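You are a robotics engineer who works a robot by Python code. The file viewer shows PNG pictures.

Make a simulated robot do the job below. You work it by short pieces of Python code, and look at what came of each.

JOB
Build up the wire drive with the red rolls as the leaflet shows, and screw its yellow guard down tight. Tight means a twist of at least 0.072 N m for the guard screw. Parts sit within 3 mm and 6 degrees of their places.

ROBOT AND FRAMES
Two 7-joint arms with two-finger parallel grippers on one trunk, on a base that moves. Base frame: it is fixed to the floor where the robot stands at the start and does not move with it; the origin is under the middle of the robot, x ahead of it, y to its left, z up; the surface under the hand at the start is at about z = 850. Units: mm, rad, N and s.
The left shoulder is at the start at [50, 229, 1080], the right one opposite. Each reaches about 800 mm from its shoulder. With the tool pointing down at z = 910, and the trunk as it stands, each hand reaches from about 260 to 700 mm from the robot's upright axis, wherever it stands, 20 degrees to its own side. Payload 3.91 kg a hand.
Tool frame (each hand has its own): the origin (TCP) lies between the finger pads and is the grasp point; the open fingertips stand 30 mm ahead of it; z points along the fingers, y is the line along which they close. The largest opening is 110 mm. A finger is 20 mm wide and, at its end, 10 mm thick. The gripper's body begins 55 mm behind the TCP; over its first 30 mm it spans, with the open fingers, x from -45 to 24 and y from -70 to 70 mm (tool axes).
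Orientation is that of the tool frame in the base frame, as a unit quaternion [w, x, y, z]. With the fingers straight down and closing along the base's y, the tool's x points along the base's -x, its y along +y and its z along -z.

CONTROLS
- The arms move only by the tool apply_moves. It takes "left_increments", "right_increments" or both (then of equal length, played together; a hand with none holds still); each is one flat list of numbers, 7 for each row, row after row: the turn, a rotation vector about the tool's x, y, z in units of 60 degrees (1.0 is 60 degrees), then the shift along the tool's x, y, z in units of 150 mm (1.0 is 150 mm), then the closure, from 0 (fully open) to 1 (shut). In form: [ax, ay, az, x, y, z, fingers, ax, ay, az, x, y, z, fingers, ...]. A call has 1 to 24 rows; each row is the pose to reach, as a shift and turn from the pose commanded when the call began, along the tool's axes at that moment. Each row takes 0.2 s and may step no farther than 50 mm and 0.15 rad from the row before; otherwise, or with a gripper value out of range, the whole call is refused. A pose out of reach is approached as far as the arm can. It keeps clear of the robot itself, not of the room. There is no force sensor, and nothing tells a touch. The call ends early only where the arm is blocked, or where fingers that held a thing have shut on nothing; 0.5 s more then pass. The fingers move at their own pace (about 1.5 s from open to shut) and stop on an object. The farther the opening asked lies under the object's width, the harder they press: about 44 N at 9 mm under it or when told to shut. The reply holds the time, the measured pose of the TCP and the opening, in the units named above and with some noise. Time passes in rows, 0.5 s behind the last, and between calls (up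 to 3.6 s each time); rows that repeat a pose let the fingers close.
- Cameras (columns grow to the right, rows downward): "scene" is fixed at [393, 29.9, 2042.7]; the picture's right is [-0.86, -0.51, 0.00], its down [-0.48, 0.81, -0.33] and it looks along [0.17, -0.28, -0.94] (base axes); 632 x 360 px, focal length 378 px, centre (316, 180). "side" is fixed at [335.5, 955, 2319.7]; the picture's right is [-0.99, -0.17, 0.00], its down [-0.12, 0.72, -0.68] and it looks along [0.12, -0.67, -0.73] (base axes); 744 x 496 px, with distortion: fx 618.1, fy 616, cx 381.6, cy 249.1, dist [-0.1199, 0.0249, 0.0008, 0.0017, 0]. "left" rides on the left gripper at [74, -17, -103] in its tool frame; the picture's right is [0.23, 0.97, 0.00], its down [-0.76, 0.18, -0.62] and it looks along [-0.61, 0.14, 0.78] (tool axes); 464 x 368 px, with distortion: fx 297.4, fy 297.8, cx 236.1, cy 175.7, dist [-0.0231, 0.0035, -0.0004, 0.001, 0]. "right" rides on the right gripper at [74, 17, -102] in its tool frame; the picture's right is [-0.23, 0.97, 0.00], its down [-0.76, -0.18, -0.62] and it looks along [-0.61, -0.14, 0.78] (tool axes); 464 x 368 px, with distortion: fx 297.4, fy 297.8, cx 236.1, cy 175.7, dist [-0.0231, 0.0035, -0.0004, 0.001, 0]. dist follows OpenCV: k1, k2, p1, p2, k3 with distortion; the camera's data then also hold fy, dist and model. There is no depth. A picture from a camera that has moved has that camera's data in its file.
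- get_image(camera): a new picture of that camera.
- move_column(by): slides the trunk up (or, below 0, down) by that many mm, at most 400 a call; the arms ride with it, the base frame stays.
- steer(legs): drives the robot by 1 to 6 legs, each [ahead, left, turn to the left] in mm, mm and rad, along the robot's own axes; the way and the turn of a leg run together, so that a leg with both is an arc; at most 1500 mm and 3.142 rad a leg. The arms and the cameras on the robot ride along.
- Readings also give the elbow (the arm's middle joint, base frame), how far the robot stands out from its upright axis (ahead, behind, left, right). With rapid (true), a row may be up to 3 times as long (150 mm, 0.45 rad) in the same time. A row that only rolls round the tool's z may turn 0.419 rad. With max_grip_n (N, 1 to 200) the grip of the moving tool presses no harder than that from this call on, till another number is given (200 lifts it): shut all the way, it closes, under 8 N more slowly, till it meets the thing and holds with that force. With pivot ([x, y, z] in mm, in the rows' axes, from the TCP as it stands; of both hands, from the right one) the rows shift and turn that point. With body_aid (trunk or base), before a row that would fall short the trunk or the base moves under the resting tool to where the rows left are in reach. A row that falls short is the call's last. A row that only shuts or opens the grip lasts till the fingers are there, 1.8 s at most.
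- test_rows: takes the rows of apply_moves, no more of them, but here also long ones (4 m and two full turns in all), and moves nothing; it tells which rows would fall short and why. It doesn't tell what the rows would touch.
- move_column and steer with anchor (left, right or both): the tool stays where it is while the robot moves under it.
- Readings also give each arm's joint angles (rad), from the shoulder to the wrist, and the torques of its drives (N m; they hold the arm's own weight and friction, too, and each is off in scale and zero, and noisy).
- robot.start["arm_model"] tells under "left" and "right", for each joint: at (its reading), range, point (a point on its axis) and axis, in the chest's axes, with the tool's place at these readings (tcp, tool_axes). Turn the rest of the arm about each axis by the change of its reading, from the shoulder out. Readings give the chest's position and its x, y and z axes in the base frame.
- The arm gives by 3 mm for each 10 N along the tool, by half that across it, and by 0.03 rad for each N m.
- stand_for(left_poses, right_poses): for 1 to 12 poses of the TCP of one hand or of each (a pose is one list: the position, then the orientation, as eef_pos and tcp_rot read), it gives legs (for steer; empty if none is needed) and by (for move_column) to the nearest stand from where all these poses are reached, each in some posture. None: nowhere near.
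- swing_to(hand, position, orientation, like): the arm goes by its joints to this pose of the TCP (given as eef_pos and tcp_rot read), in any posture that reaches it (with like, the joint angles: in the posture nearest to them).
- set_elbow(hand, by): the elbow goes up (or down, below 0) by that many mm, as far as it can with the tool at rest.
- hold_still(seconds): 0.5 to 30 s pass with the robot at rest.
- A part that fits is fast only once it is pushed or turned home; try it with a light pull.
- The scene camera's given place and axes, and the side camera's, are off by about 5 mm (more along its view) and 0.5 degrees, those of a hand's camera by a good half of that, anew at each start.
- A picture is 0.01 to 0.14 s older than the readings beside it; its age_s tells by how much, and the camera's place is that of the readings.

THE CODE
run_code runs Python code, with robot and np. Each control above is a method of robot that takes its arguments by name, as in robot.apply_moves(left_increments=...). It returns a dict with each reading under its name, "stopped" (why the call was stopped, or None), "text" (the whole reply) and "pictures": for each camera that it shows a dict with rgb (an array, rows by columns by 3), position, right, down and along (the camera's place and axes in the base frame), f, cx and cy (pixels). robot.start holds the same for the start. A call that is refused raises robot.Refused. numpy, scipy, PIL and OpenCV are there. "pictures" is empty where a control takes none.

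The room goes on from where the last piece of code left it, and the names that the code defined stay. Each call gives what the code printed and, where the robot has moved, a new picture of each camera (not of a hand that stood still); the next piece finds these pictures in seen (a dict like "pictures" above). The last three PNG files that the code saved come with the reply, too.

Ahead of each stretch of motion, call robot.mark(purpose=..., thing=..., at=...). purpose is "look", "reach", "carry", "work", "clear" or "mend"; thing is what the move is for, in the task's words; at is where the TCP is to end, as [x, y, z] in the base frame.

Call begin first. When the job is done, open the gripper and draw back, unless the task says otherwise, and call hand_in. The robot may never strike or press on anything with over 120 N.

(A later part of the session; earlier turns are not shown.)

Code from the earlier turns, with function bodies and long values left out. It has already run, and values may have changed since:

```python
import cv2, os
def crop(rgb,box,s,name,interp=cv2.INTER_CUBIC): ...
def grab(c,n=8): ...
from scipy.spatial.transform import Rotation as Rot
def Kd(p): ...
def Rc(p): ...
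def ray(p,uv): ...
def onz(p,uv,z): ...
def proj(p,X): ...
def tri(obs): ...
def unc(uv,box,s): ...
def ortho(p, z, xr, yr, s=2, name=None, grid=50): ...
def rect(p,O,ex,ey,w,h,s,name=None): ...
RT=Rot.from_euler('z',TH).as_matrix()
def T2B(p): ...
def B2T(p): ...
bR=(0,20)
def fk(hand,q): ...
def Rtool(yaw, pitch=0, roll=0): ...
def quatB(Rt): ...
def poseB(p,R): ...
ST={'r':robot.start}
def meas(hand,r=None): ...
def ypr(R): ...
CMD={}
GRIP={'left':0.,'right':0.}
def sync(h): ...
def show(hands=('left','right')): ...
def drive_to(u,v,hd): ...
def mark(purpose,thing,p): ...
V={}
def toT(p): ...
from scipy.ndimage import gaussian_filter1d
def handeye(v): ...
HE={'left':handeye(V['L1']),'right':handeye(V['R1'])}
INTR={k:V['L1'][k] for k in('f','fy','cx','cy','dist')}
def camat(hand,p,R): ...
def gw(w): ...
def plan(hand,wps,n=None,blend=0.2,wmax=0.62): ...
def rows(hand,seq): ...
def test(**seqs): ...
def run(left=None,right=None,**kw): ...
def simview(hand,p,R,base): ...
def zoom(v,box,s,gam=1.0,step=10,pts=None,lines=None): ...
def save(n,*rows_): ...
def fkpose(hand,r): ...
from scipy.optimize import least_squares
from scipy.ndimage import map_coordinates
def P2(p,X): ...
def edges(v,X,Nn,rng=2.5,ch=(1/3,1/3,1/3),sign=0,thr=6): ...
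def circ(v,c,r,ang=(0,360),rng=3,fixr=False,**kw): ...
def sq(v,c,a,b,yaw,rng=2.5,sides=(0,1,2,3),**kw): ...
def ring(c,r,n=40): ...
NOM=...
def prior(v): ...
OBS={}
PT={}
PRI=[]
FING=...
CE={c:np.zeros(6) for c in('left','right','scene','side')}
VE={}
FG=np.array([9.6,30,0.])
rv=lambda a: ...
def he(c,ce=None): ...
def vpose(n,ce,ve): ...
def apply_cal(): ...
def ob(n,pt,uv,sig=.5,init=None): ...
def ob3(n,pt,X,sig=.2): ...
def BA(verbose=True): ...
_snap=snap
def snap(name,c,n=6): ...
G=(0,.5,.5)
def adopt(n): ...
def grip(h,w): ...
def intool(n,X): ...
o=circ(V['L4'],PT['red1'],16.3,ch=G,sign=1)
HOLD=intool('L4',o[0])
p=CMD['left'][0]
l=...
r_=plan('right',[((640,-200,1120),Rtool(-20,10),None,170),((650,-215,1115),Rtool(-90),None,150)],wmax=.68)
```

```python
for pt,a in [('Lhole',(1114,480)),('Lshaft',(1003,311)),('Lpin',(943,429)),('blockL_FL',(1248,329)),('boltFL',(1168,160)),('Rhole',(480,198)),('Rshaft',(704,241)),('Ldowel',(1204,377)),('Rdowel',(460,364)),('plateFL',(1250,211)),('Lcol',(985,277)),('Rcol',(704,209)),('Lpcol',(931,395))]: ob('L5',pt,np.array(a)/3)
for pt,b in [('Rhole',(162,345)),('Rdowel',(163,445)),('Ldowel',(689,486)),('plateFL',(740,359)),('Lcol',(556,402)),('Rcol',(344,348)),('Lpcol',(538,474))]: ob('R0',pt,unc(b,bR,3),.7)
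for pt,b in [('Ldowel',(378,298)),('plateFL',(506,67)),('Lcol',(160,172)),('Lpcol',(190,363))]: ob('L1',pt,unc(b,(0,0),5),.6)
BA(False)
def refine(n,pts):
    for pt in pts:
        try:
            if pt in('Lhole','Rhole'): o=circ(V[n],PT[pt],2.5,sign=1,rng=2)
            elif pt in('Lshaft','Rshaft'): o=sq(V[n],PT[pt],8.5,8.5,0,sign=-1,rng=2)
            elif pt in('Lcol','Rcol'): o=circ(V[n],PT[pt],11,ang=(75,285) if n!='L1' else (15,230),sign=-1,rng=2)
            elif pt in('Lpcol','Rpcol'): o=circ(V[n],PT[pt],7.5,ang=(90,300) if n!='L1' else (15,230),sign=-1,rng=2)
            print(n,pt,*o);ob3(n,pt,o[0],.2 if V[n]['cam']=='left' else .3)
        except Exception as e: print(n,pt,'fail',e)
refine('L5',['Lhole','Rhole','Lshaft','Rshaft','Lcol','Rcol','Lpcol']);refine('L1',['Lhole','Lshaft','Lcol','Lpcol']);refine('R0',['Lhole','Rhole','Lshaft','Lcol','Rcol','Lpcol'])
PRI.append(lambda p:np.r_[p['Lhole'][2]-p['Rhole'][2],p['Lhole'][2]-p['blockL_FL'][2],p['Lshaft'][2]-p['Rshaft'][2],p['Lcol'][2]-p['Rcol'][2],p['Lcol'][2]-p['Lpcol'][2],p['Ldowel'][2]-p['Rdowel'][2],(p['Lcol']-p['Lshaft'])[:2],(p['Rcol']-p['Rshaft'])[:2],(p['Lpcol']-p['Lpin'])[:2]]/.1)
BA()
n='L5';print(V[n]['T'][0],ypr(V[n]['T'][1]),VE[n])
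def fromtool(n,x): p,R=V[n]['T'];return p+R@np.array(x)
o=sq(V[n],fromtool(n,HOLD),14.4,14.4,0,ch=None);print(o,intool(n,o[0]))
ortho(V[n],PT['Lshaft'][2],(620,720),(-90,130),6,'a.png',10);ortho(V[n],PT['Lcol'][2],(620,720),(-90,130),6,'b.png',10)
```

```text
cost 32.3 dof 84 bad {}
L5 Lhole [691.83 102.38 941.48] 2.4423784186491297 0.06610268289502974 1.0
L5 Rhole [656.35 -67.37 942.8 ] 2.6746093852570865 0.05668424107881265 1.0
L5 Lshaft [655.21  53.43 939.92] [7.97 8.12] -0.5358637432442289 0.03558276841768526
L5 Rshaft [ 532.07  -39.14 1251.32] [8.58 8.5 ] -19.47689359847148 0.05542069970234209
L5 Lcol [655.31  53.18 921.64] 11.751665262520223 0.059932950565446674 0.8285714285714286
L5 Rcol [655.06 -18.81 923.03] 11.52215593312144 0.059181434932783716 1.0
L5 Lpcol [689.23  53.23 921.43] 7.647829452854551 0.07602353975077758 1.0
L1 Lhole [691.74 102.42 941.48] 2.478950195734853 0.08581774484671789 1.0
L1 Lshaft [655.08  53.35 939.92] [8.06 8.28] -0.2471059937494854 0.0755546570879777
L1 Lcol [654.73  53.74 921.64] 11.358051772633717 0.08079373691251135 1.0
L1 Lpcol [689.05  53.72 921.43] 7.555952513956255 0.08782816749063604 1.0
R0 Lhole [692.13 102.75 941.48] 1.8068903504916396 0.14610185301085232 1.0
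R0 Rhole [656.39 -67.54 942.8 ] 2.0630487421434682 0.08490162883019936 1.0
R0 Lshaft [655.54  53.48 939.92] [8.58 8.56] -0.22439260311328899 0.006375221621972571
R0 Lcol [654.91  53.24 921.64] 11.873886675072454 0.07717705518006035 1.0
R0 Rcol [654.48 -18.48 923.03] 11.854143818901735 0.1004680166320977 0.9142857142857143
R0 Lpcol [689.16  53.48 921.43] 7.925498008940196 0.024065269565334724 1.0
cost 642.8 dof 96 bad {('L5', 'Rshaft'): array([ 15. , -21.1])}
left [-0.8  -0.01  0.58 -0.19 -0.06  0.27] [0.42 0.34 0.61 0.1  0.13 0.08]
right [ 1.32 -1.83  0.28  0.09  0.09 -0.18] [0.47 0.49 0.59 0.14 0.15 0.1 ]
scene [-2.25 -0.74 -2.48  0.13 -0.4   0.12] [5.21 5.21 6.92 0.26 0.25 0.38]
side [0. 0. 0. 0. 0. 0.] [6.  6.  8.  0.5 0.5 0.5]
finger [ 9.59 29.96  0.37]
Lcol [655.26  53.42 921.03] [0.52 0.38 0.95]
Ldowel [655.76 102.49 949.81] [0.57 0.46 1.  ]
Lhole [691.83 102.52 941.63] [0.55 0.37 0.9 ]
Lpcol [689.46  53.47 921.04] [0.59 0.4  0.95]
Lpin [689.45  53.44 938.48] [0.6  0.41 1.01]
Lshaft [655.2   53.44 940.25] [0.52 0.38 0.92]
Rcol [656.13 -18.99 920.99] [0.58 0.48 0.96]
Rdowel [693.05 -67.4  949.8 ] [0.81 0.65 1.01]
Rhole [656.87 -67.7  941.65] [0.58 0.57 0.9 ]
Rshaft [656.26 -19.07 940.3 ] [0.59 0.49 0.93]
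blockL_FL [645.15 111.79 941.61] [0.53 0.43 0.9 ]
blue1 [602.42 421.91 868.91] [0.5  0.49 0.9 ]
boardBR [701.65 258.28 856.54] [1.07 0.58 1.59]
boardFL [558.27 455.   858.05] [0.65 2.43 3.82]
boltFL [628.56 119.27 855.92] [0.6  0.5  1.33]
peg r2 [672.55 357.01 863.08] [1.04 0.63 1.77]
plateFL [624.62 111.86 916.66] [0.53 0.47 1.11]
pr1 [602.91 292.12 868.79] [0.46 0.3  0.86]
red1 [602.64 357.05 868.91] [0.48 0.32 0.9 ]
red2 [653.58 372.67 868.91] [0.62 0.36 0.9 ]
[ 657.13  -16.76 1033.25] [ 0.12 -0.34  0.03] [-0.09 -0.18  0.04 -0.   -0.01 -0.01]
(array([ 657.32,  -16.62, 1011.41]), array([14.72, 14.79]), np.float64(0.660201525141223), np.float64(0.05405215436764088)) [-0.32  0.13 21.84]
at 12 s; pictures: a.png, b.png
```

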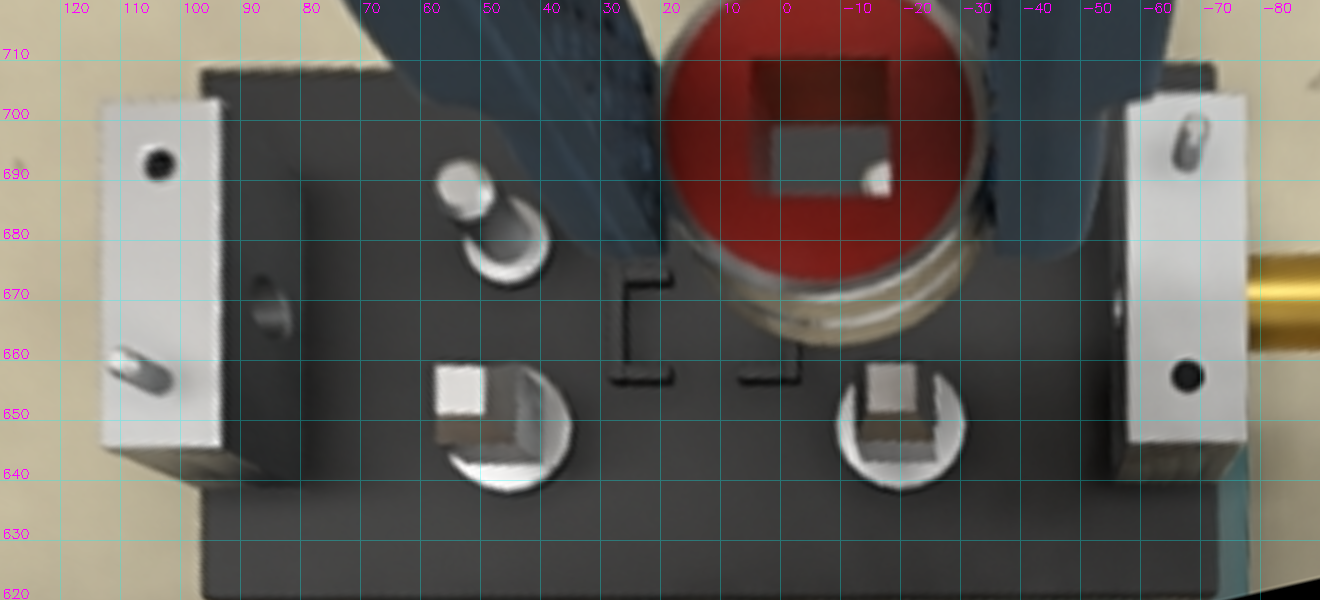

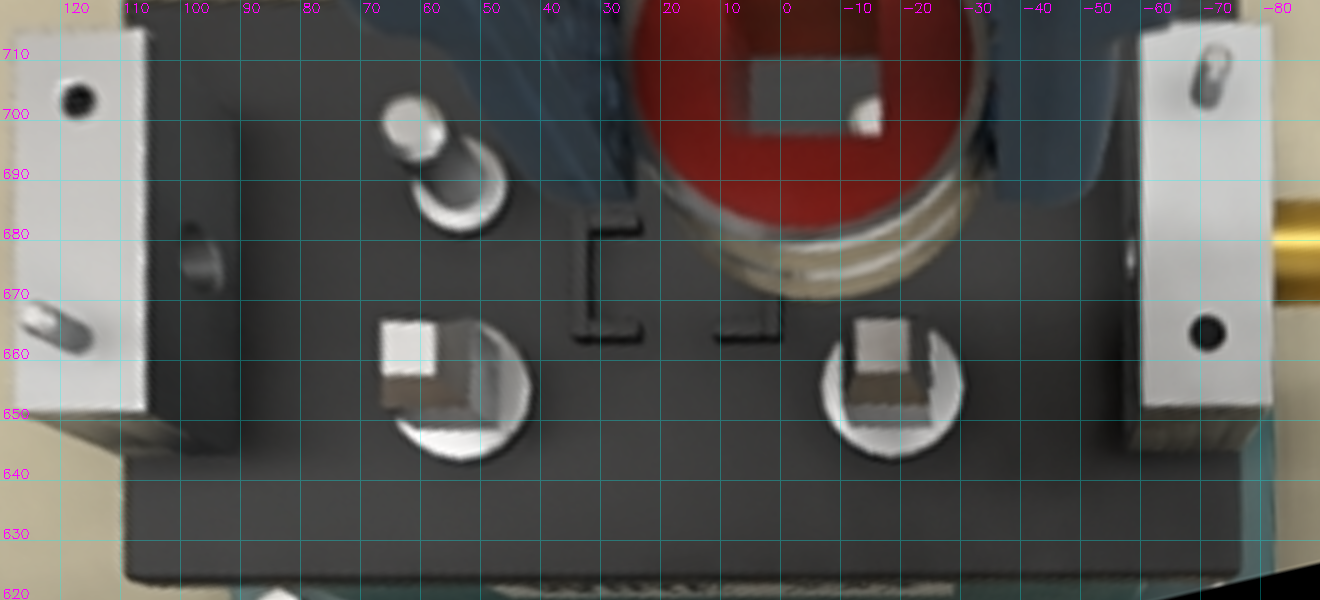

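```python
refine('L5',['Rshaft','Lshaft','Rhole','Rcol'])
BA(['Lhole','Rhole','Lshaft','Rshaft','Lcol','Rcol','Lpin','Ldowel','Rdowel'])
adopt('L5')
Rg=Rtool(-0.1)
tg=PT['Rshaft']+[0,0,13+4]-Rg@HOLD;print(tg)
mark('carry','red roll',PT['Rcol']+[0,0,12.5]-Rg@HOLD)
run(left=plan('left',[(tg,Rg,None,90)]))
snap('L6','left')
save('a.png',zoom(V['L6'],(0,0,464,250),3,.8,pts=[P2(V['L6'],PT[k])[0] for k in('Lhole','Rhole','Lshaft','Rshaft','Lpin','Ldowel','Rdowel')]))
```

```text
L5 Rshaft [655.48 -18.53 940.3 ] [7.96 8.01] 0.8930132800267674 0.06430042467318753
L5 Lshaft [655.09  53.38 940.25] [7.96 8.12] -0.5827205444936373 0.028290514528391153
L5 Rhole [656.83 -67.65 941.65] 2.694559676631929 0.05654735148208068 1.0
L5 Rcol [655.75 -18.68 920.99] 11.649623416998901 0.038696065931020485 1.0
cost 46.0 dof 96 bad {}
left [-0.94 -0.12  0.59 -0.16 -0.11  0.29] [0.42 0.33 0.61 0.1  0.13 0.08]
right [ 1.33 -1.9   0.33  0.12  0.1  -0.18] [0.46 0.49 0.59 0.14 0.15 0.1 ]
scene [-2.24 -0.73 -2.55  0.13 -0.41  0.12] [5.21 5.21 6.92 0.26 0.25 0.38]
side [0. 0. 0. 0. 0. 0.] [6.  6.  8.  0.5 0.5 0.5]
finger [ 9.58 29.97  0.36]
Lcol [655.28  53.5  921.06] [0.52 0.38 0.95]
Ldowel [655.77 102.57 949.74] [0.57 0.46 1.  ]
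Lhole [691.83 102.6  941.55] [0.55 0.37 0.9 ]
Lpin [689.42  53.54 938.4 ] [0.59 0.41 1.01]
Lshaft [655.25  53.51 939.95] [0.52 0.38 0.92]
Rcol [655.66 -18.62 921.07] [0.56 0.46 0.95]
Rdowel [693.05 -67.36 949.73] [0.81 0.65 1.01]
Rhole [656.89 -67.68 941.56] [0.58 0.57 0.9 ]
Rshaft [655.64 -18.58 939.95] [0.56 0.46 0.92]
[655.31 -18.66 978.79]
left pos [654.89 -19.6  979.9 ] ypr [ 0.07  0.14 -0.08] w 36.3 | cmd [655.31 -18.66 978.79] [-0.1 -0.   0. ]
   q [1.813, -0.059, -1.576, 1.339, -1.332, 1.604, -1.745] tq [12.07, 3.23, 6.55, -0.89, 0.2, -0.09, 0.04] elbow [ 581.64  274.18 1152.1 ]
t 13.5 stopped None chest [ 236.24   78.87 1080.  ]
at 14 s; pictures: scene, left, side, a.png
```

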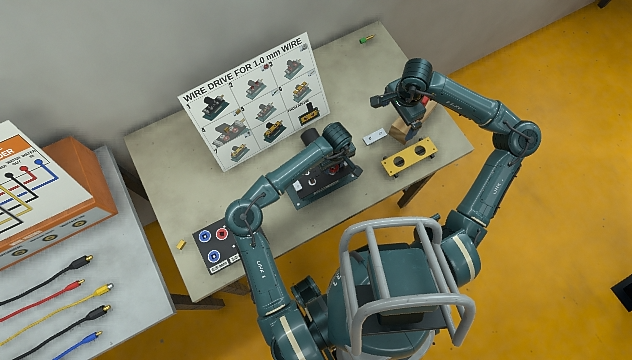

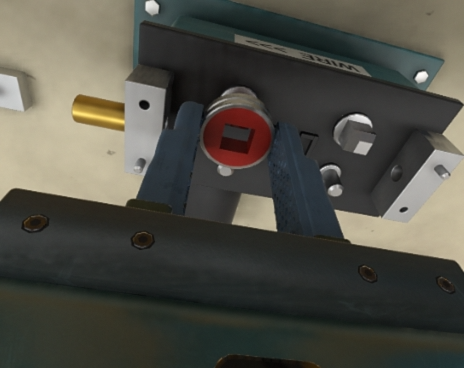

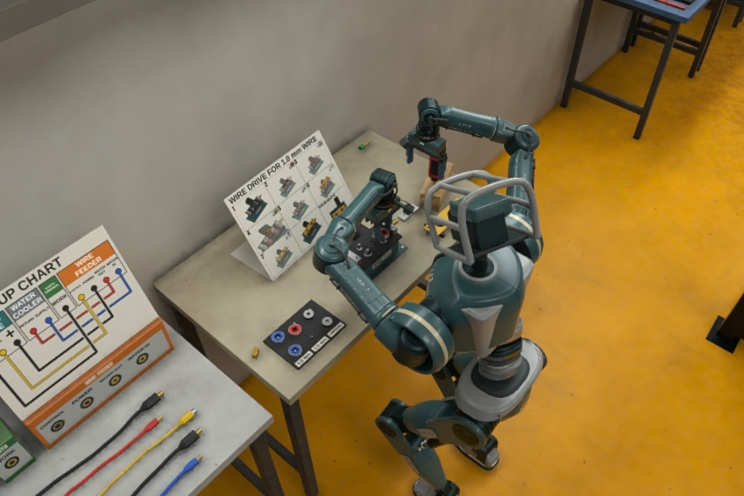

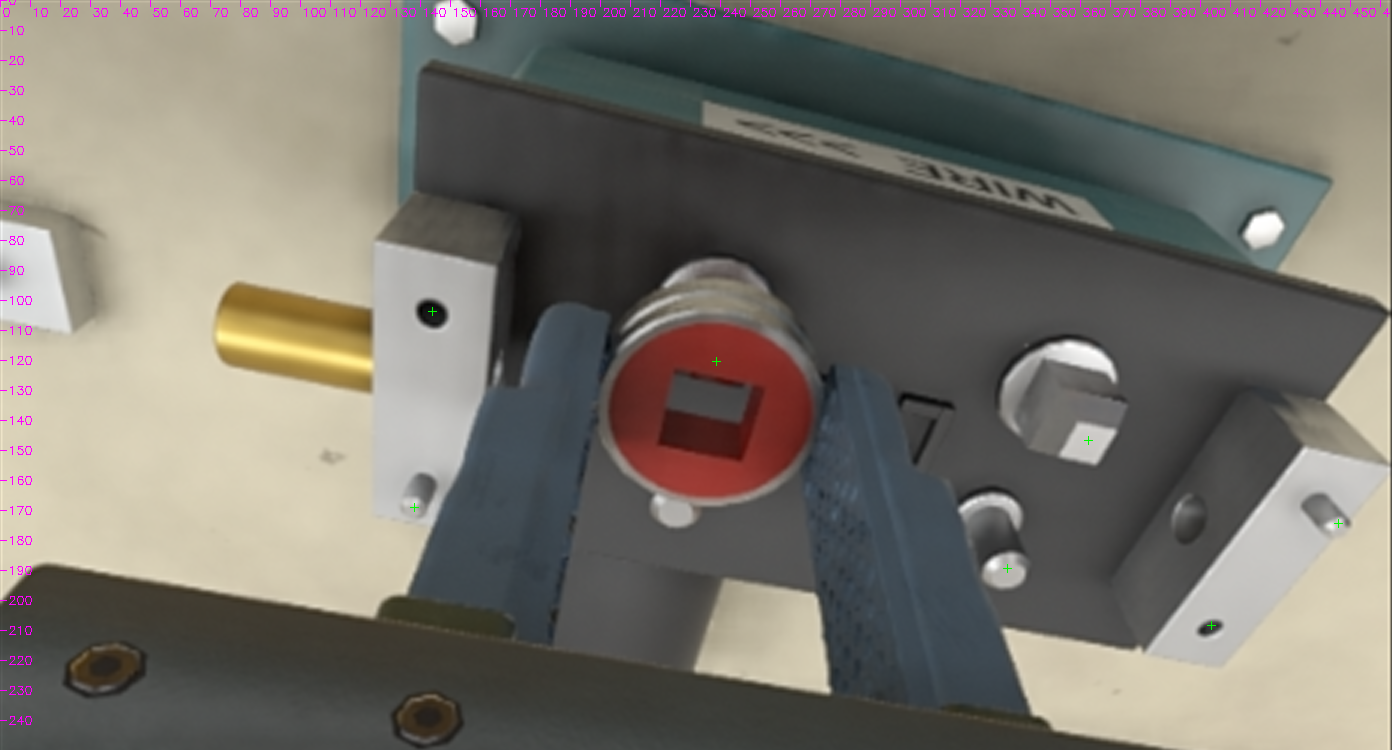

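```python
n='L6';refine(n,['Lhole','Rhole','Lshaft','Lcol'])
for pt,a in [('Lpin',(1007,572)),('boltFL',(1263,228))]: ob(n,pt,np.array(a)/3)
BA(['Lhole','Rhole','Lshaft','Rshaft','Lcol','Lpin'])
c=fromtool(n,HOLD);print('roll',c,'err',c-PT['Rshaft'],ypr(V[n]['T'][1]))
o,d=ray(V[n],(704/3,416/3));X=o+d*(c[0]+7.25-o[0])/d[0];TK=c[2]-X[2];print('thick',TK)
adopt(n);Rg=CMD['left'][1]
tg=PT['Rcol']+[0,0,min(max(TK,12),14)-.5]-Rg@HOLD;print(tg)
run(left=plan('left',[((tg[0],tg[1],973),None,None,30),(tg,None,None,25)]))
n='L7';snap(n,'left');refine(n,['Rhole','Lshaft','Lcol']);BA(False)
o=sq(V[n],fromtool(n,HOLD),14.4,14.4,0,ch=None);print(o,intool(n,o[0]),PT['Rcol'])
save('a.png',zoom(V[n],(0,0,464,250),3,.8))
```

```text
L6 Lhole [692.71 102.87 941.55] 2.4803036201574904 0.07620073092386193 1.0
L6 Rhole [657.29 -67.75 941.56] 2.6435642584954566 0.00533358410028395 1.0
L6 Lshaft [655.84  53.65 939.95] [8.   8.05] 0.39501274825773786 0.029632789667493498
L6 Lcol [656.09  53.61 921.06] 11.739005265809121 0.06815372207205073 0.8285714285714286
cost 50.5 dof 108 bad {}
left [-0.96 -0.09  0.56 -0.18 -0.12  0.3 ] [0.41 0.32 0.61 0.1  0.13 0.07]
right [ 1.4  -1.86  0.37  0.1   0.13 -0.18] [0.46 0.48 0.59 0.14 0.15 0.1 ]
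scene [-2.25 -0.74 -2.47  0.13 -0.4   0.11] [5.21 5.21 6.92 0.26 0.25 0.38]
side [0. 0. 0. 0. 0. 0.] [6.  6.  8.  0.5 0.5 0.5]
finger [ 9.58 29.97  0.36]
Lcol [655.44  53.45 921.21] [0.46 0.32 0.84]
Lhole [691.99 102.57 941.64] [0.48 0.34 0.79]
Lpin [689.52  53.52 938.75] [0.52 0.35 0.87]
Lshaft [655.37  53.48 940.05] [0.46 0.32 0.81]
Rhole [656.94 -67.68 941.64] [0.5  0.42 0.8 ]
Rshaft [655.75 -18.59 940.05] [0.49 0.35 0.82]
roll [655.92 -19.51 957.71] err [ 0.18 -0.91 17.66] [ 0.03  0.13 -0.09]
thick 11.854219072812384
[655.39 -18.69 954.55]
left pos [655.35 -19.21 957.5 ] ypr [0.07 0.11 0.03] w 36.3 | cmd [655.39 -18.69 954.55] [ 0.03  0.13 -0.09]
   q [1.777, -0.056, -1.606, 1.358, -1.361, 1.569, -1.735] tq [10.61, 1.63, 5.59, -1.03, -0.04, -0.44, 0.0] elbow [ 586.98  272.81 1144.7 ]
t 15.2 stopped None chest [ 235.65   79.09 1080.2 ]
L7 Rhole [658.24 -67.46 941.64] 2.657083478307211 0.0423849070410125 1.0
L7 Lshaft [656.56  54.5  940.05] [8.05 8.07] -0.49386740529596107 0.044759023039236956
L7 Lcol [656.88  54.42 921.21] 11.88096147363138 0.06318275602401968 0.8
cost 57.3 dof 114 bad {}
(array([656.04, -19.75, 934.58]), array([14.88, 12.92]), np.float64(-1.0799318734851484), np.float64(0.059081056348540884)) [-0.81 -0.83 21.84] [655.88 -18.48 921.64]
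at 15 s; pictures: scene, left, side, a.png
```

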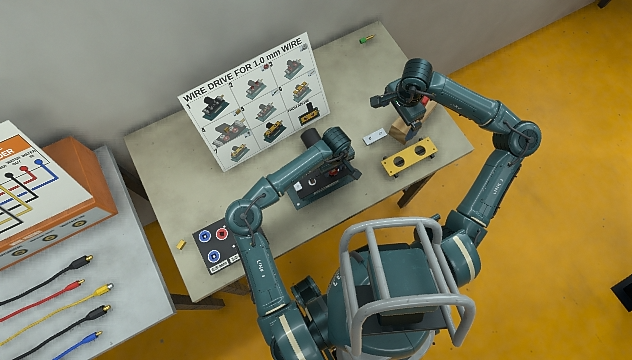

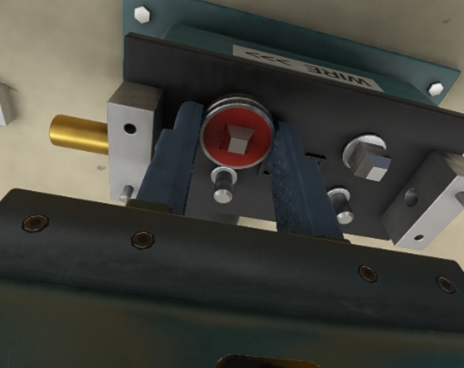

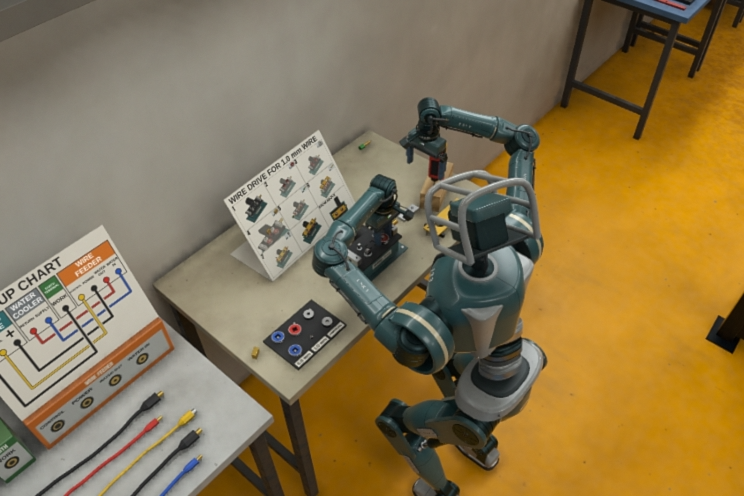

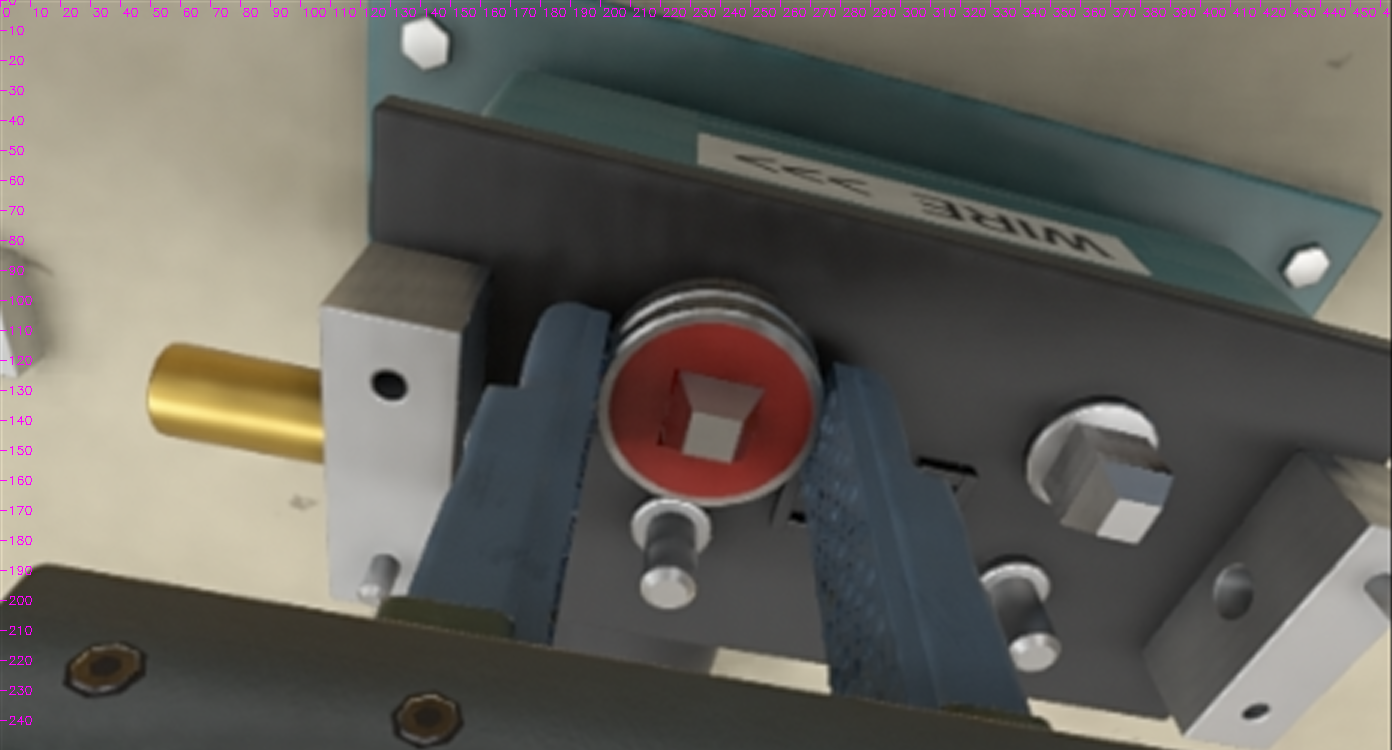

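```python
def jac(hand,r):
    q=np.array(r[hand+'_joint angles']);p,R,_=fk(hand,q);J=np.zeros((6,7));C=RT.T@np.array(r['chest axes']).T
    for i in range(7):
        d=q.copy();d[i]+=1e-4;p2,R2,_=fk(hand,d);J[:3,i]=C@(p2-p)/1e-4/1000;J[3:,i]=C@Rot.from_matrix(R2@R.T).as_rotvec()/1e-4
    return J
def force(hand,r0,r1):
    J=jac(hand,r1);dt=np.array(r1[hand+'_joint torques'])-r0[hand+'_joint torques'];w=np.array([1,1,1,1,3,3,3.])
    return np.linalg.lstsq(J[:3].T*w[:,None],dt*w,rcond=None)[0]
def locate(n):
    # pose of one view against the known points
    ks=[p for m,p in OBS if m==n and p in PT]
    def f(e):
        o,W,_=vpose(n,CE,{n:e});c=dict(INTR,position=o,right=W[0],down=W[1],along=W[2])
        return np.r_[np.concatenate([(P2(c,PT[k])[0]-OBS[(n,k)][0])/OBS[(n,k)][1] for k in ks]),e/np.array([.6,.6,.6,.05,.05,.05])]
    s=least_squares(f,np.zeros(6),loss='soft_l1',f_scale=3);VE[n]=s.x;apply_cal();print(n,'at',V[n]['T'][0],ypr(V[n]['T'][1]),'cost',round(2*s.cost,1),'corr',s.x[:3])
ob('L7','Rpin',(668/3,589/3),.5,(689.8,-18.5,939));o=circ(V['L7'],(689.8,-18.5,PT['Lcol'][2]),7.5,ang=(60,150,230,300),sign=-1);print(o);ob3('L7','Rpcol',o[0],.3)
PRI.append(lambda p:np.r_[p['Rpcol'][2]-p['Lcol'][2],p['Rpin'][2]-p['Lpin'][2],(p['Rpcol']-p['Rpin'])[:2]]/.1)
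locate('L7');print('F',force('left',V['L6']['r'],V['L7']['r']))
p=CMD['left'][0]
mark('work','red roll',p+[0,0,-4])
run(left=plan('left',[(p+[0,0,-4],None,None,20)]))
n='L8';snap(n,'left');refine(n,['Rhole','Lshaft','Lcol']);locate(n);print('F',force('left',V['L6']['r'],V[n]['r']))
for m in('L7','L8'): print(circ(V[m],fromtool(m,HOLD),16.3,ch=G,sign=1))
```

```text
(array([690.18, -18.34, 921.63]), np.float64(7.783920084223385), np.float64(0.06457662740338943), np.float64(1.0))
L7 at [655.18 -18.93 956.41] [ 0.06  0.09 -0.  ] cost 5.2 corr [-0.62 -0.26 -0.54]
F [ 1.   -2.42 -4.55]
left pos [655.3  -19.12 957.5 ] ypr [ 0.07  0.14 -0.08] w 36.3 | cmd [655.39 -18.69 950.55] [ 0.03  0.13 -0.09]
   q [1.777, -0.054, -1.606, 1.361, -1.363, 1.567, -1.733] tq [7.32, 0.98, 3.61, -0.13, 0.22, -0.36, -0.02] elbow [ 586.98  272.81 1144.7 ]
t 15.9 stopped None chest [ 235.7    79.01 1080.2 ]
L8 Rhole [658.18 -67.53 942.03] 2.6433520905772756 0.04227725723688658 1.0
L8 Lshaft [656.52  53.88 940.38] [8.   8.03] -0.11225662644121838 0.044722692723246915
L8 Lcol [656.78  53.76 921.63] 11.795168027784923 0.06182693637658865 0.8
L8 at [655.14 -18.85 956.42] [ 0.06  0.21 -0.09] cost 4.1 corr [-0.91 -0.03 -0.33]
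F [ -0.35  -2.2  -12.24]
(array([655.59, -18.83, 934.57]), np.float64(16.378090540124077), np.float64(0.046170127115708226), np.float64(0.9833333333333333))
(array([655.59, -18.79, 934.59]), np.float64(16.382726178743948), np.float64(0.04549266557766529), np.float64(1.0))
at 16 s; pictures: scene, side
```

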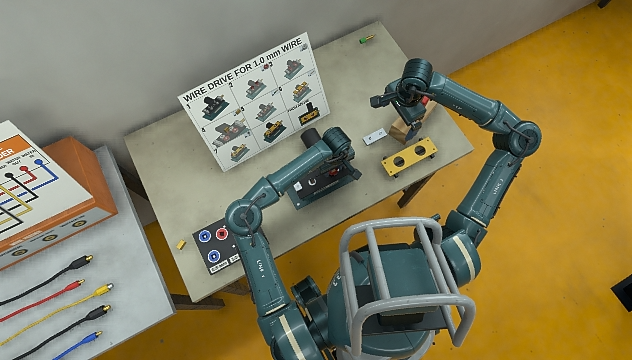

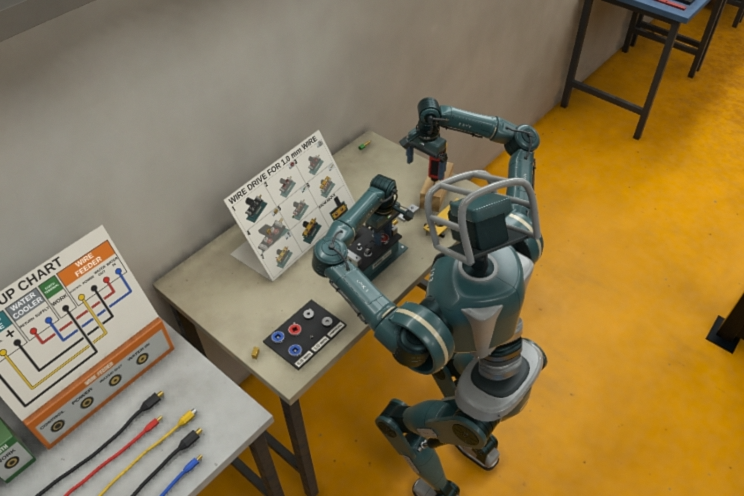

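```python
p=CMD['left'][0].copy();p[2]=955.5
mark('clear','red roll',p)
run(left=[(p,CMD['left'][1],GRIP['left']),(p,CMD['left'][1],gw(43))])
mark('reach','second red roll',(653.6,372.7,891))
l=plan('left',[((p[0],p[1],1000),None,None,80),((655,30,1025),Rtool(-3),None,180),((654,250,1000),Rtool(-17),None,230),((653.6,368,945),Rtool(-23.4),None,200),((653.6,372.7,915),None,None,90)])
test(left=l)
run(left=l)
n='L9';snap(n,'left')
o=circ(V[n],PT['red2'],16.35,ch=G,sign=1,rng=5);print(o);ob3(n,'red2',o[0]);print(sq(V[n],o[0],14.4,14.4,-23.4,ch=(1,0,0),sign=1))
save('a.png',zoom(V[n],(0,0,464,250),3,.8,pts=[P2(V[n],PT[k])[0] for k in('red2','blue1','pr1','peg r2')]))
```

```text
left pos [654.6  -19.31 954.4 ] ypr [ 0.07  0.14 -0.08] w 42.7 | cmd [655.39 -18.69 955.5 ] [ 0.03  0.13 -0.09]
   q [1.775, -0.054, -1.606, 1.365, -1.365, 1.566, -1.731] tq [11.26, 2.8, 6.43, -0.43, 0.13, -0.13, 0.06] elbow [ 586.98  272.81 1144.7 ]
t 16.7 stopped None chest [ 236.11   78.9  1080.  ]
left 17 rows: every row is in reach
left pos [652.93 372.1  914.6 ] ypr [-23.4    0.1    0.31] w 42.7 | cmd [653.6 372.7 915. ] [-23.4  -0.    0. ]
   q [1.681, 1.119, -1.623, 1.955, -1.511, 1.597, -2.723] tq [8.33, 0.11, 6.49, 0.54, 0.17, -0.03, 0.08] elbow [ 438.17  579.06 1095.  ]
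t 20.5 stopped None chest [ 236.16   78.81 1079.6 ]
(array([654.13, 372.37, 868.75]), np.float64(16.349571928696477), np.float64(0.0060164583117625625), np.float64(1.0))
(array([654.15, 372.38, 868.75]), array([14.45, 14.5 ]), np.float64(-23.653395272442374), np.float64(0.041974696927826294))
at 21 s; pictures: scene, left, side, a.png
```

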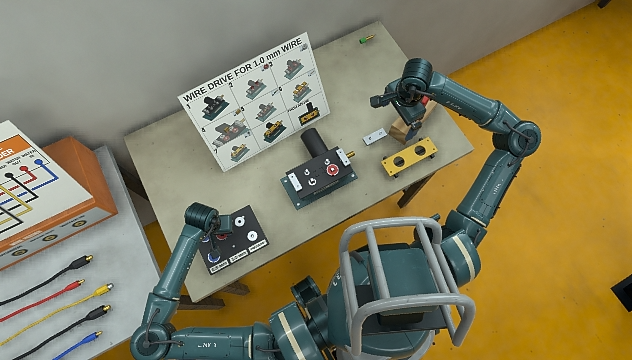

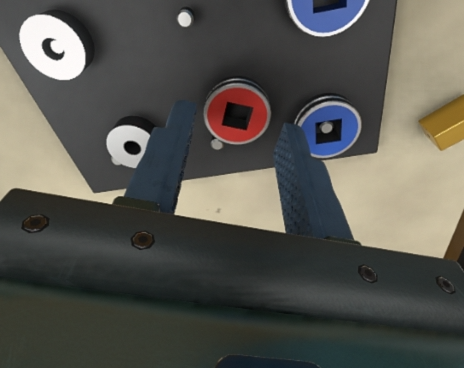

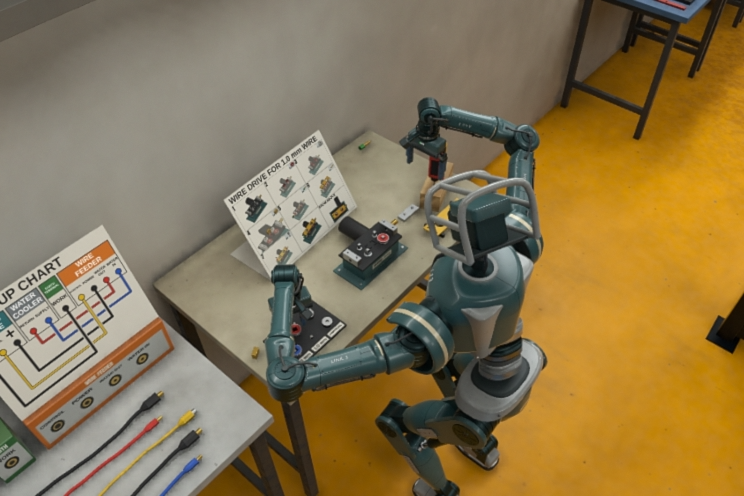

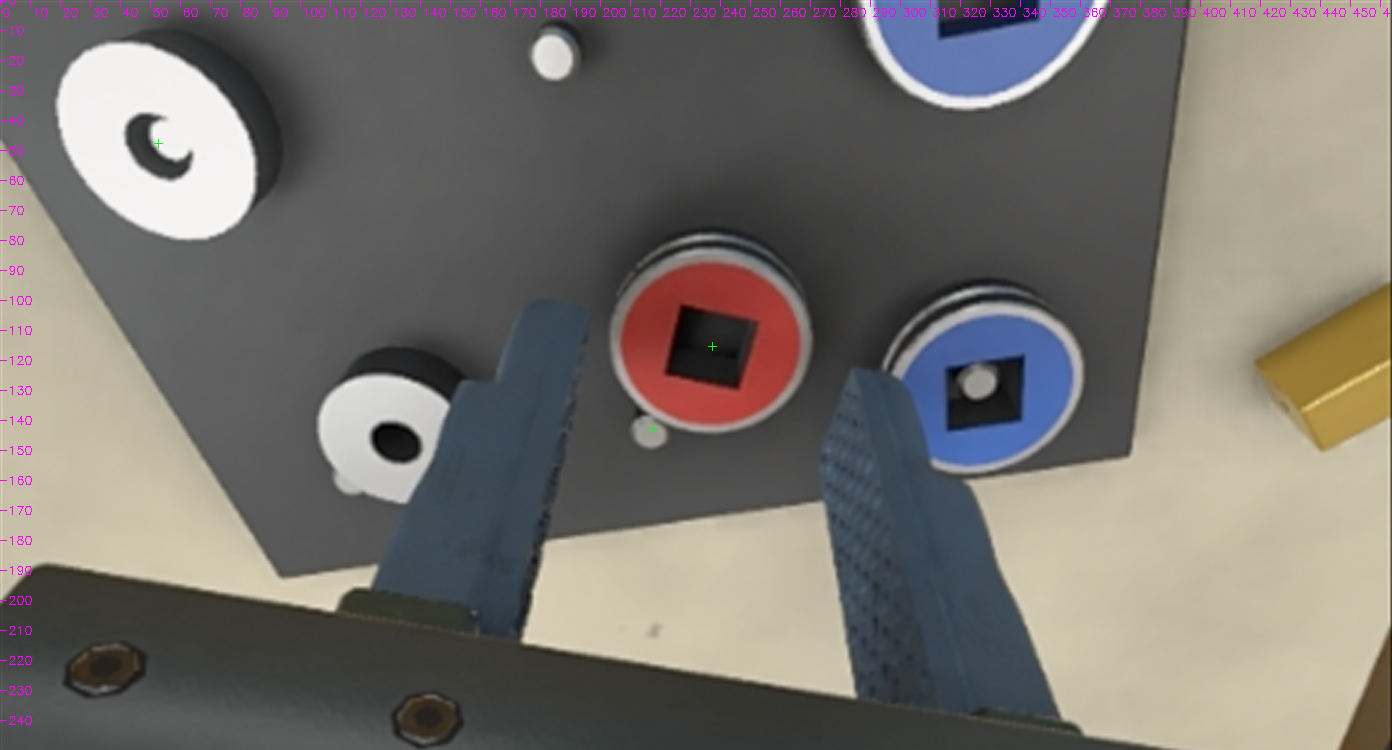

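```python
n='L9';o=circ(V[n],PT['pr1'],15,sign=-1);ob3(n,'pr1',o[0]);ob(n,'peg r2',(650/3,432/3));ob(n,'boardBR',(281/3,578/3))
for m,uv in(('L9',(396/3,442/3)),('L1',unc((377,519),(232,0),6))):
    o=circ(V[m],onz(V[m],uv,PT['pr1'][2]),5,sign=1,rng=2);print(m,o);ob3(m,'pr2',o[0])
for m,uv in(('L9',(986/3,392/3)),('L1',unc((887,692),(232,0),6))):
    o=sq(V[m],onz(V[m],uv,PT['red2'][2]),14.4,14.4,0,ch=(0,0,1),sign=1);print(m,o);ob3(m,'blue2',o[0])
BA(['red2','pr1','pr2','blue2','Lshaft','Lcol','Lpin','Rpin'])
adopt(n);print(CMD['left'][0]);Rg=Rtool(-23.5);tg=PT['red2']+[0,0,22]
run(left=plan('left',[(tg+[0,0,13],Rg,None,50),(tg,None,None,50)])+[(tg,Rg,1.)],max_grip_n=25)
n='L10';snap(n,'left')
o=circ(V[n],PT['pr1'],15,sign=-1);ob3(n,'pr1',o[0]);o=sq(V[n],PT['blue2'],14.4,14.4,0,ch=(0,0,1),sign=1);ob3(n,'blue2',o[0]);locate(n)
o=circ(V[n],PT['red2'],16.35,ch=G,sign=1);HOLD=intool(n,o[0]);o=sq(V[n],o[0],14.4,14.4,-23.4,ch=(1,0,0),sign=1,thr=3);dy=o[2]-ypr(V[n]['T'][1])[0];print('hold',HOLD,dy)
assert 35<ST['r']['left_width']<38 and abs(dy)<3
adopt(n);p=CMD['left'][0];Rg=Rtool(.3-dy)
tg=PT['Lshaft']+[0,0,12.5+7]-Rg@HOLD
mark('carry','second red roll',PT['Lcol']+[0,0,13]-Rg@HOLD)
run(left=plan('left',[(p+[0,0,30],None,None,70),((654,330,985),Rtool(-16),None,170),((655,130,1018),Rg,None,220),((tg[0],tg[1]+3,1012),None,None,170),(tg,None,None,80)]))
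n='L11';snap(n,'left')
save('a.png',zoom(V[n],(0,0,464,250),3,.8,pts=[P2(V[n],PT[k])[0] for k in('Lhole','Rhole','Lshaft','Rshaft','Lpin','Rpin','Ldowel','Rdowel','blockL_FL','boltFL')]))
```

```text
L9 (array([663.46, 307.67, 868.6 ]), np.float64(4.977913795720144), np.float64(0.04911602988083974), np.float64(1.0))
L1 (array([663.03, 307.93, 868.6 ]), np.float64(4.841842521760985), np.float64(0.09523236129292734), np.float64(1.0))
L9 (array([672.59, 421.84, 868.75]), array([14.5 , 14.37]), np.float64(-0.1015412620874719), np.float64(0.05253261494663075))
L1 (array([672.27, 422.09, 868.75]), array([14.04, 14.41]), np.float64(0.18015231889370034), np.float64(0.07029174163317409))
cost 63.8 dof 132 bad {}
left [-0.83 -0.18  0.53 -0.17 -0.08  0.34] [0.39 0.29 0.6  0.09 0.12 0.07]
right [ 1.6  -1.77  0.43  0.06  0.21 -0.18] [0.45 0.47 0.58 0.14 0.14 0.1 ]
scene [-2.28 -0.8  -2.14  0.13 -0.4   0.1 ] [5.21 5.21 6.9  0.26 0.25 0.38]
side [0. 0. 0. 0. 0. 0.] [6.  6.  8.  0.5 0.5 0.5]
finger [ 9.59 29.97  0.39]
Lcol [655.68  53.48 921.87] [0.4  0.28 0.75]
Lpin [689.68  53.6  939.24] [0.46 0.31 0.77]
Lshaft [655.54  53.55 940.58] [0.4  0.28 0.73]
Rpin [690.2  -18.31 939.23] [0.54 0.3  0.77]
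blue2 [672.44 422.22 868.46] [0.66 0.46 1.03]
pr1 [603.18 291.98 868.63] [0.39 0.27 0.77]
pr2 [663.14 307.88 868.57] [0.47 0.29 0.8 ]
red2 [653.72 372.67 868.86] [0.5  0.28 0.79]
[653.08 372.48 914.57]
left pos [653.78 372.83 891.4 ] ypr [-23.56   0.    -0.26] w 36.0 | cmd [653.72 372.67 890.86] [-23.5  -0.    0. ]
   q [1.634, 1.117, -1.639, 1.946, -1.545, 1.546, -2.731] tq [8.75, 0.1, 6.54, 0.48, 0.23, 0.0, 0.05] elbow [ 436.51  582.84 1088.4 ]
t 22.7 stopped None chest [ 236.16   78.81 1079.6 ]
L10 at [654.62 372.93 891.47] [-23.52   0.    -0.33] cost 0.7 corr [-0.1  -0.28  0.18]
hold [ 0.78 -0.01 22.6 ] 0.34476296857602406
left pos [658.34  51.76 981.  ] ypr [-0.26 -0.14  0.08] w 36.0 | cmd [656.33  53.56 982.68] [-0.04 -0.    0.  ]
   q [1.822, 0.171, -1.578, 1.56, -1.323, 1.607, -1.761] tq [11.47, 2.61, 6.95, -0.98, 0.21, -0.03, 0.0] elbow [ 583.13  341.   1156.5 ]
t 26.4 stopped None chest [ 236.24   78.87 1079.5 ]
at 26 s; pictures: scene, left, side, a.png
```

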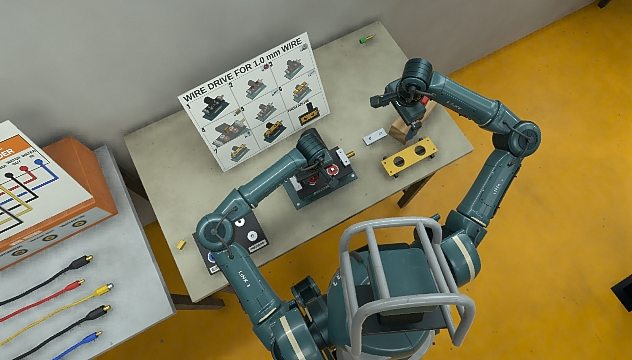

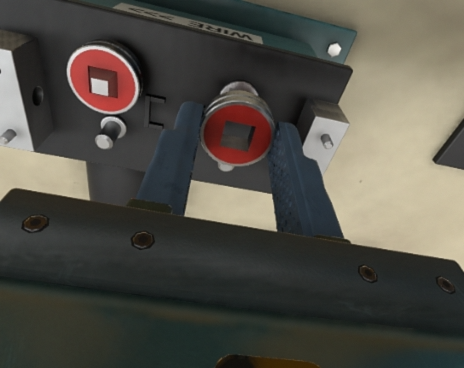

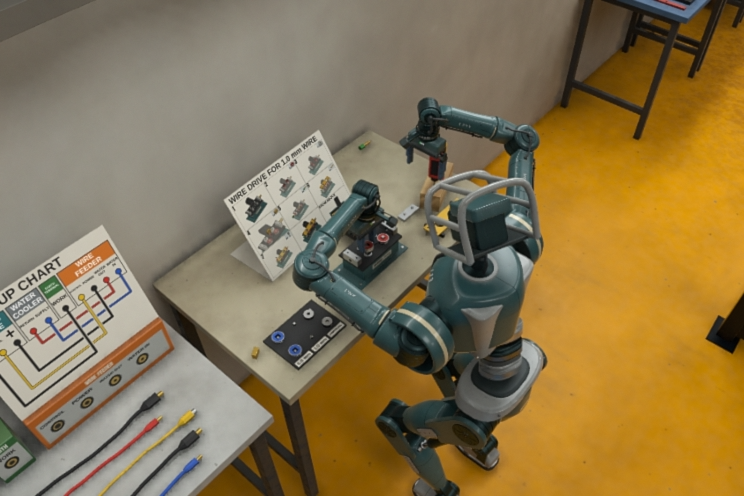

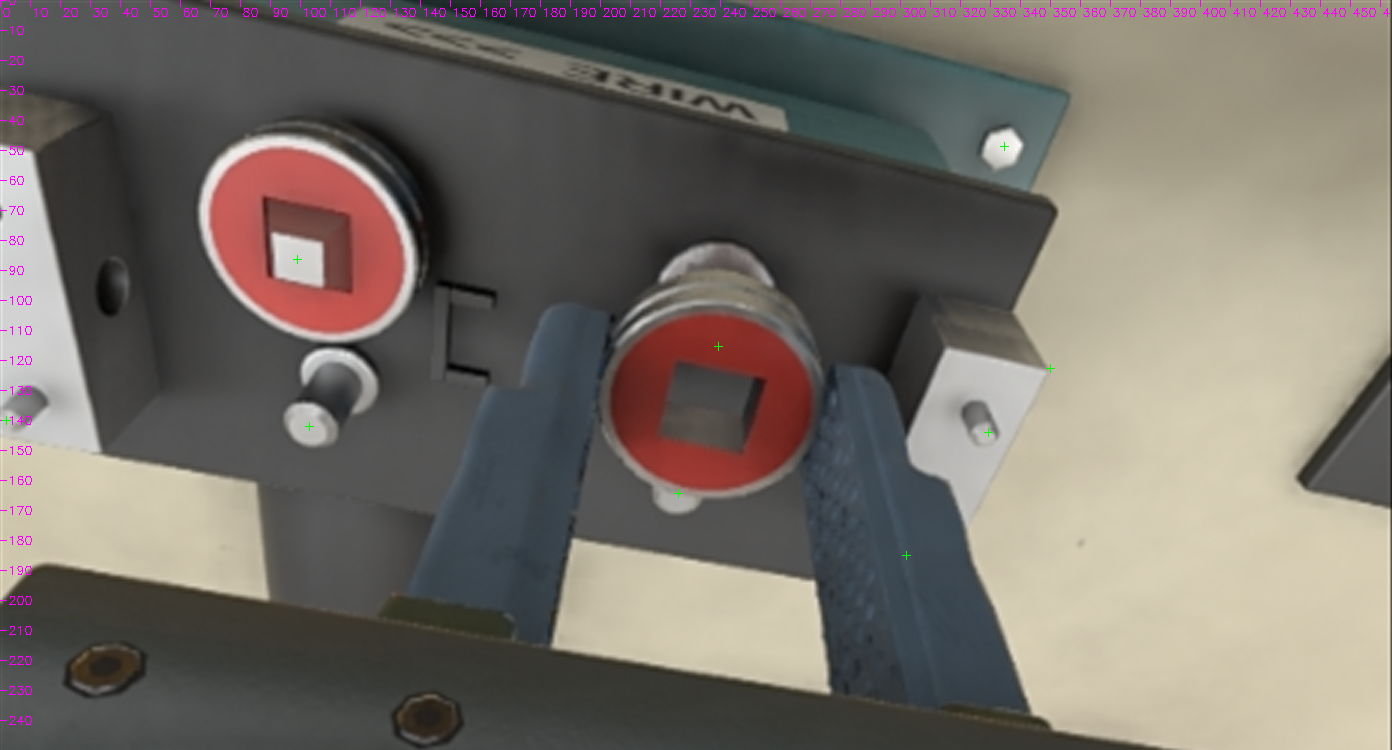

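```python
n='L11'
for k in [k for k in OBS if k[1] in('Lpin','Rpin')]: OBS[k]=(OBS[k][0],1.5)
refine(n,['Rshaft']);o=circ(V[n],PT['Rpcol'],7.7,ang=(30,230),sign=-1);print(o);ob3(n,'Rpcol',o[0],.3)
ob(n,'boltFL',(1002/3,149/3));ob(n,'blockL_FL',(1048/3,370/3));ob(n,'Ldowel',(986/3,436/3));ob(n,'plateFL',(1057/3,211/3));locate(n)
print('placed roll',circ(V[n],(655.7,-18.6,934.8),16.35,ch=G,sign=1))
o=circ(V[n],fromtool(n,HOLD),16.35,ch=G,sign=1);HOLD=intool(n,o[0]);print(HOLD,'err',o[0]-PT['Lshaft'])
adopt(n);Rg=Rtool(0)
tg=np.r_[PT['Lshaft'][:2],PT['Lcol'][2]+12.9-4]-Rg@HOLD
run(left=plan('left',[((tg[0],tg[1],977),Rg,None,20),(tg,None,None,28)]))
n='L12';snap(n,'left');refine(n,['Rshaft']);o=circ(V[n],PT['Rpcol'],7.7,ang=(30,150),sign=-1,fixr=True);ob3(n,'Rpcol',o[0],.4)
o=circ(V[n],PT['boltFL'],4.8,sign=-1);ob3(n,'boltFL',o[0],.5);locate(n)
print(circ(V[n],fromtool(n,HOLD),16.35,ch=G,sign=1),'F',force('left',V['L11']['r'],V[n]['r']))
save('a.png',zoom(V[n],(0,0,464,250),3,.8))
```

```text
L11 Rshaft [656.18 -18.35 940.58] [7.86 8.05] -0.21305689951461687 0.047960640477306304
(array([690.26, -18.21, 921.88]), np.float64(7.562413362197097), np.float64(0.06802142587573456), np.float64(1.0))
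L11 at [657.77  52.78 982.06] [-0.25 -0.13 -0.03] cost 6.2 corr [-0.49  0.07  0.36]
placed roll (array([655.79, -18.78, 934.8 ]), np.float64(16.349336287503696), np.float64(0.044095202493283026), np.float64(1.0))
[ 0.74 -0.01 22.6 ] err [ 1.44 -0.79 18.88]
left pos [654.05  55.26 957.  ] ypr [ 0.1   0.14 -0.08] w 36.0 | cmd [656.29  53.55 953.37] [ 0. -0.  0.]
   q [1.784, 0.18, -1.607, 1.595, -1.365, 1.566, -1.735] tq [7.68, 0.84, 3.93, 0.97, 0.59, 0.0, -0.02] elbow [ 583.91  347.52 1145.1 ]
t 28.2 stopped None chest [ 235.97   78.94 1079.7 ]
L12 Rshaft [655.24 -17.72 940.58] [7.91 7.99] 0.5827027311693251 0.04282225072626078
L12 at [655.57  53.95 957.55] [ 0.13  0.11 -0.16] cost 2.0 corr [ 0.35 -0.46  0.55]
(array([654.91,  53.89, 934.95]), np.float64(16.331317861990854), np.float64(0.04969181607826734), np.float64(1.0)) F [-2.64 -0.58 -9.97]
at 28 s; pictures: scene, left, side, a.png
```

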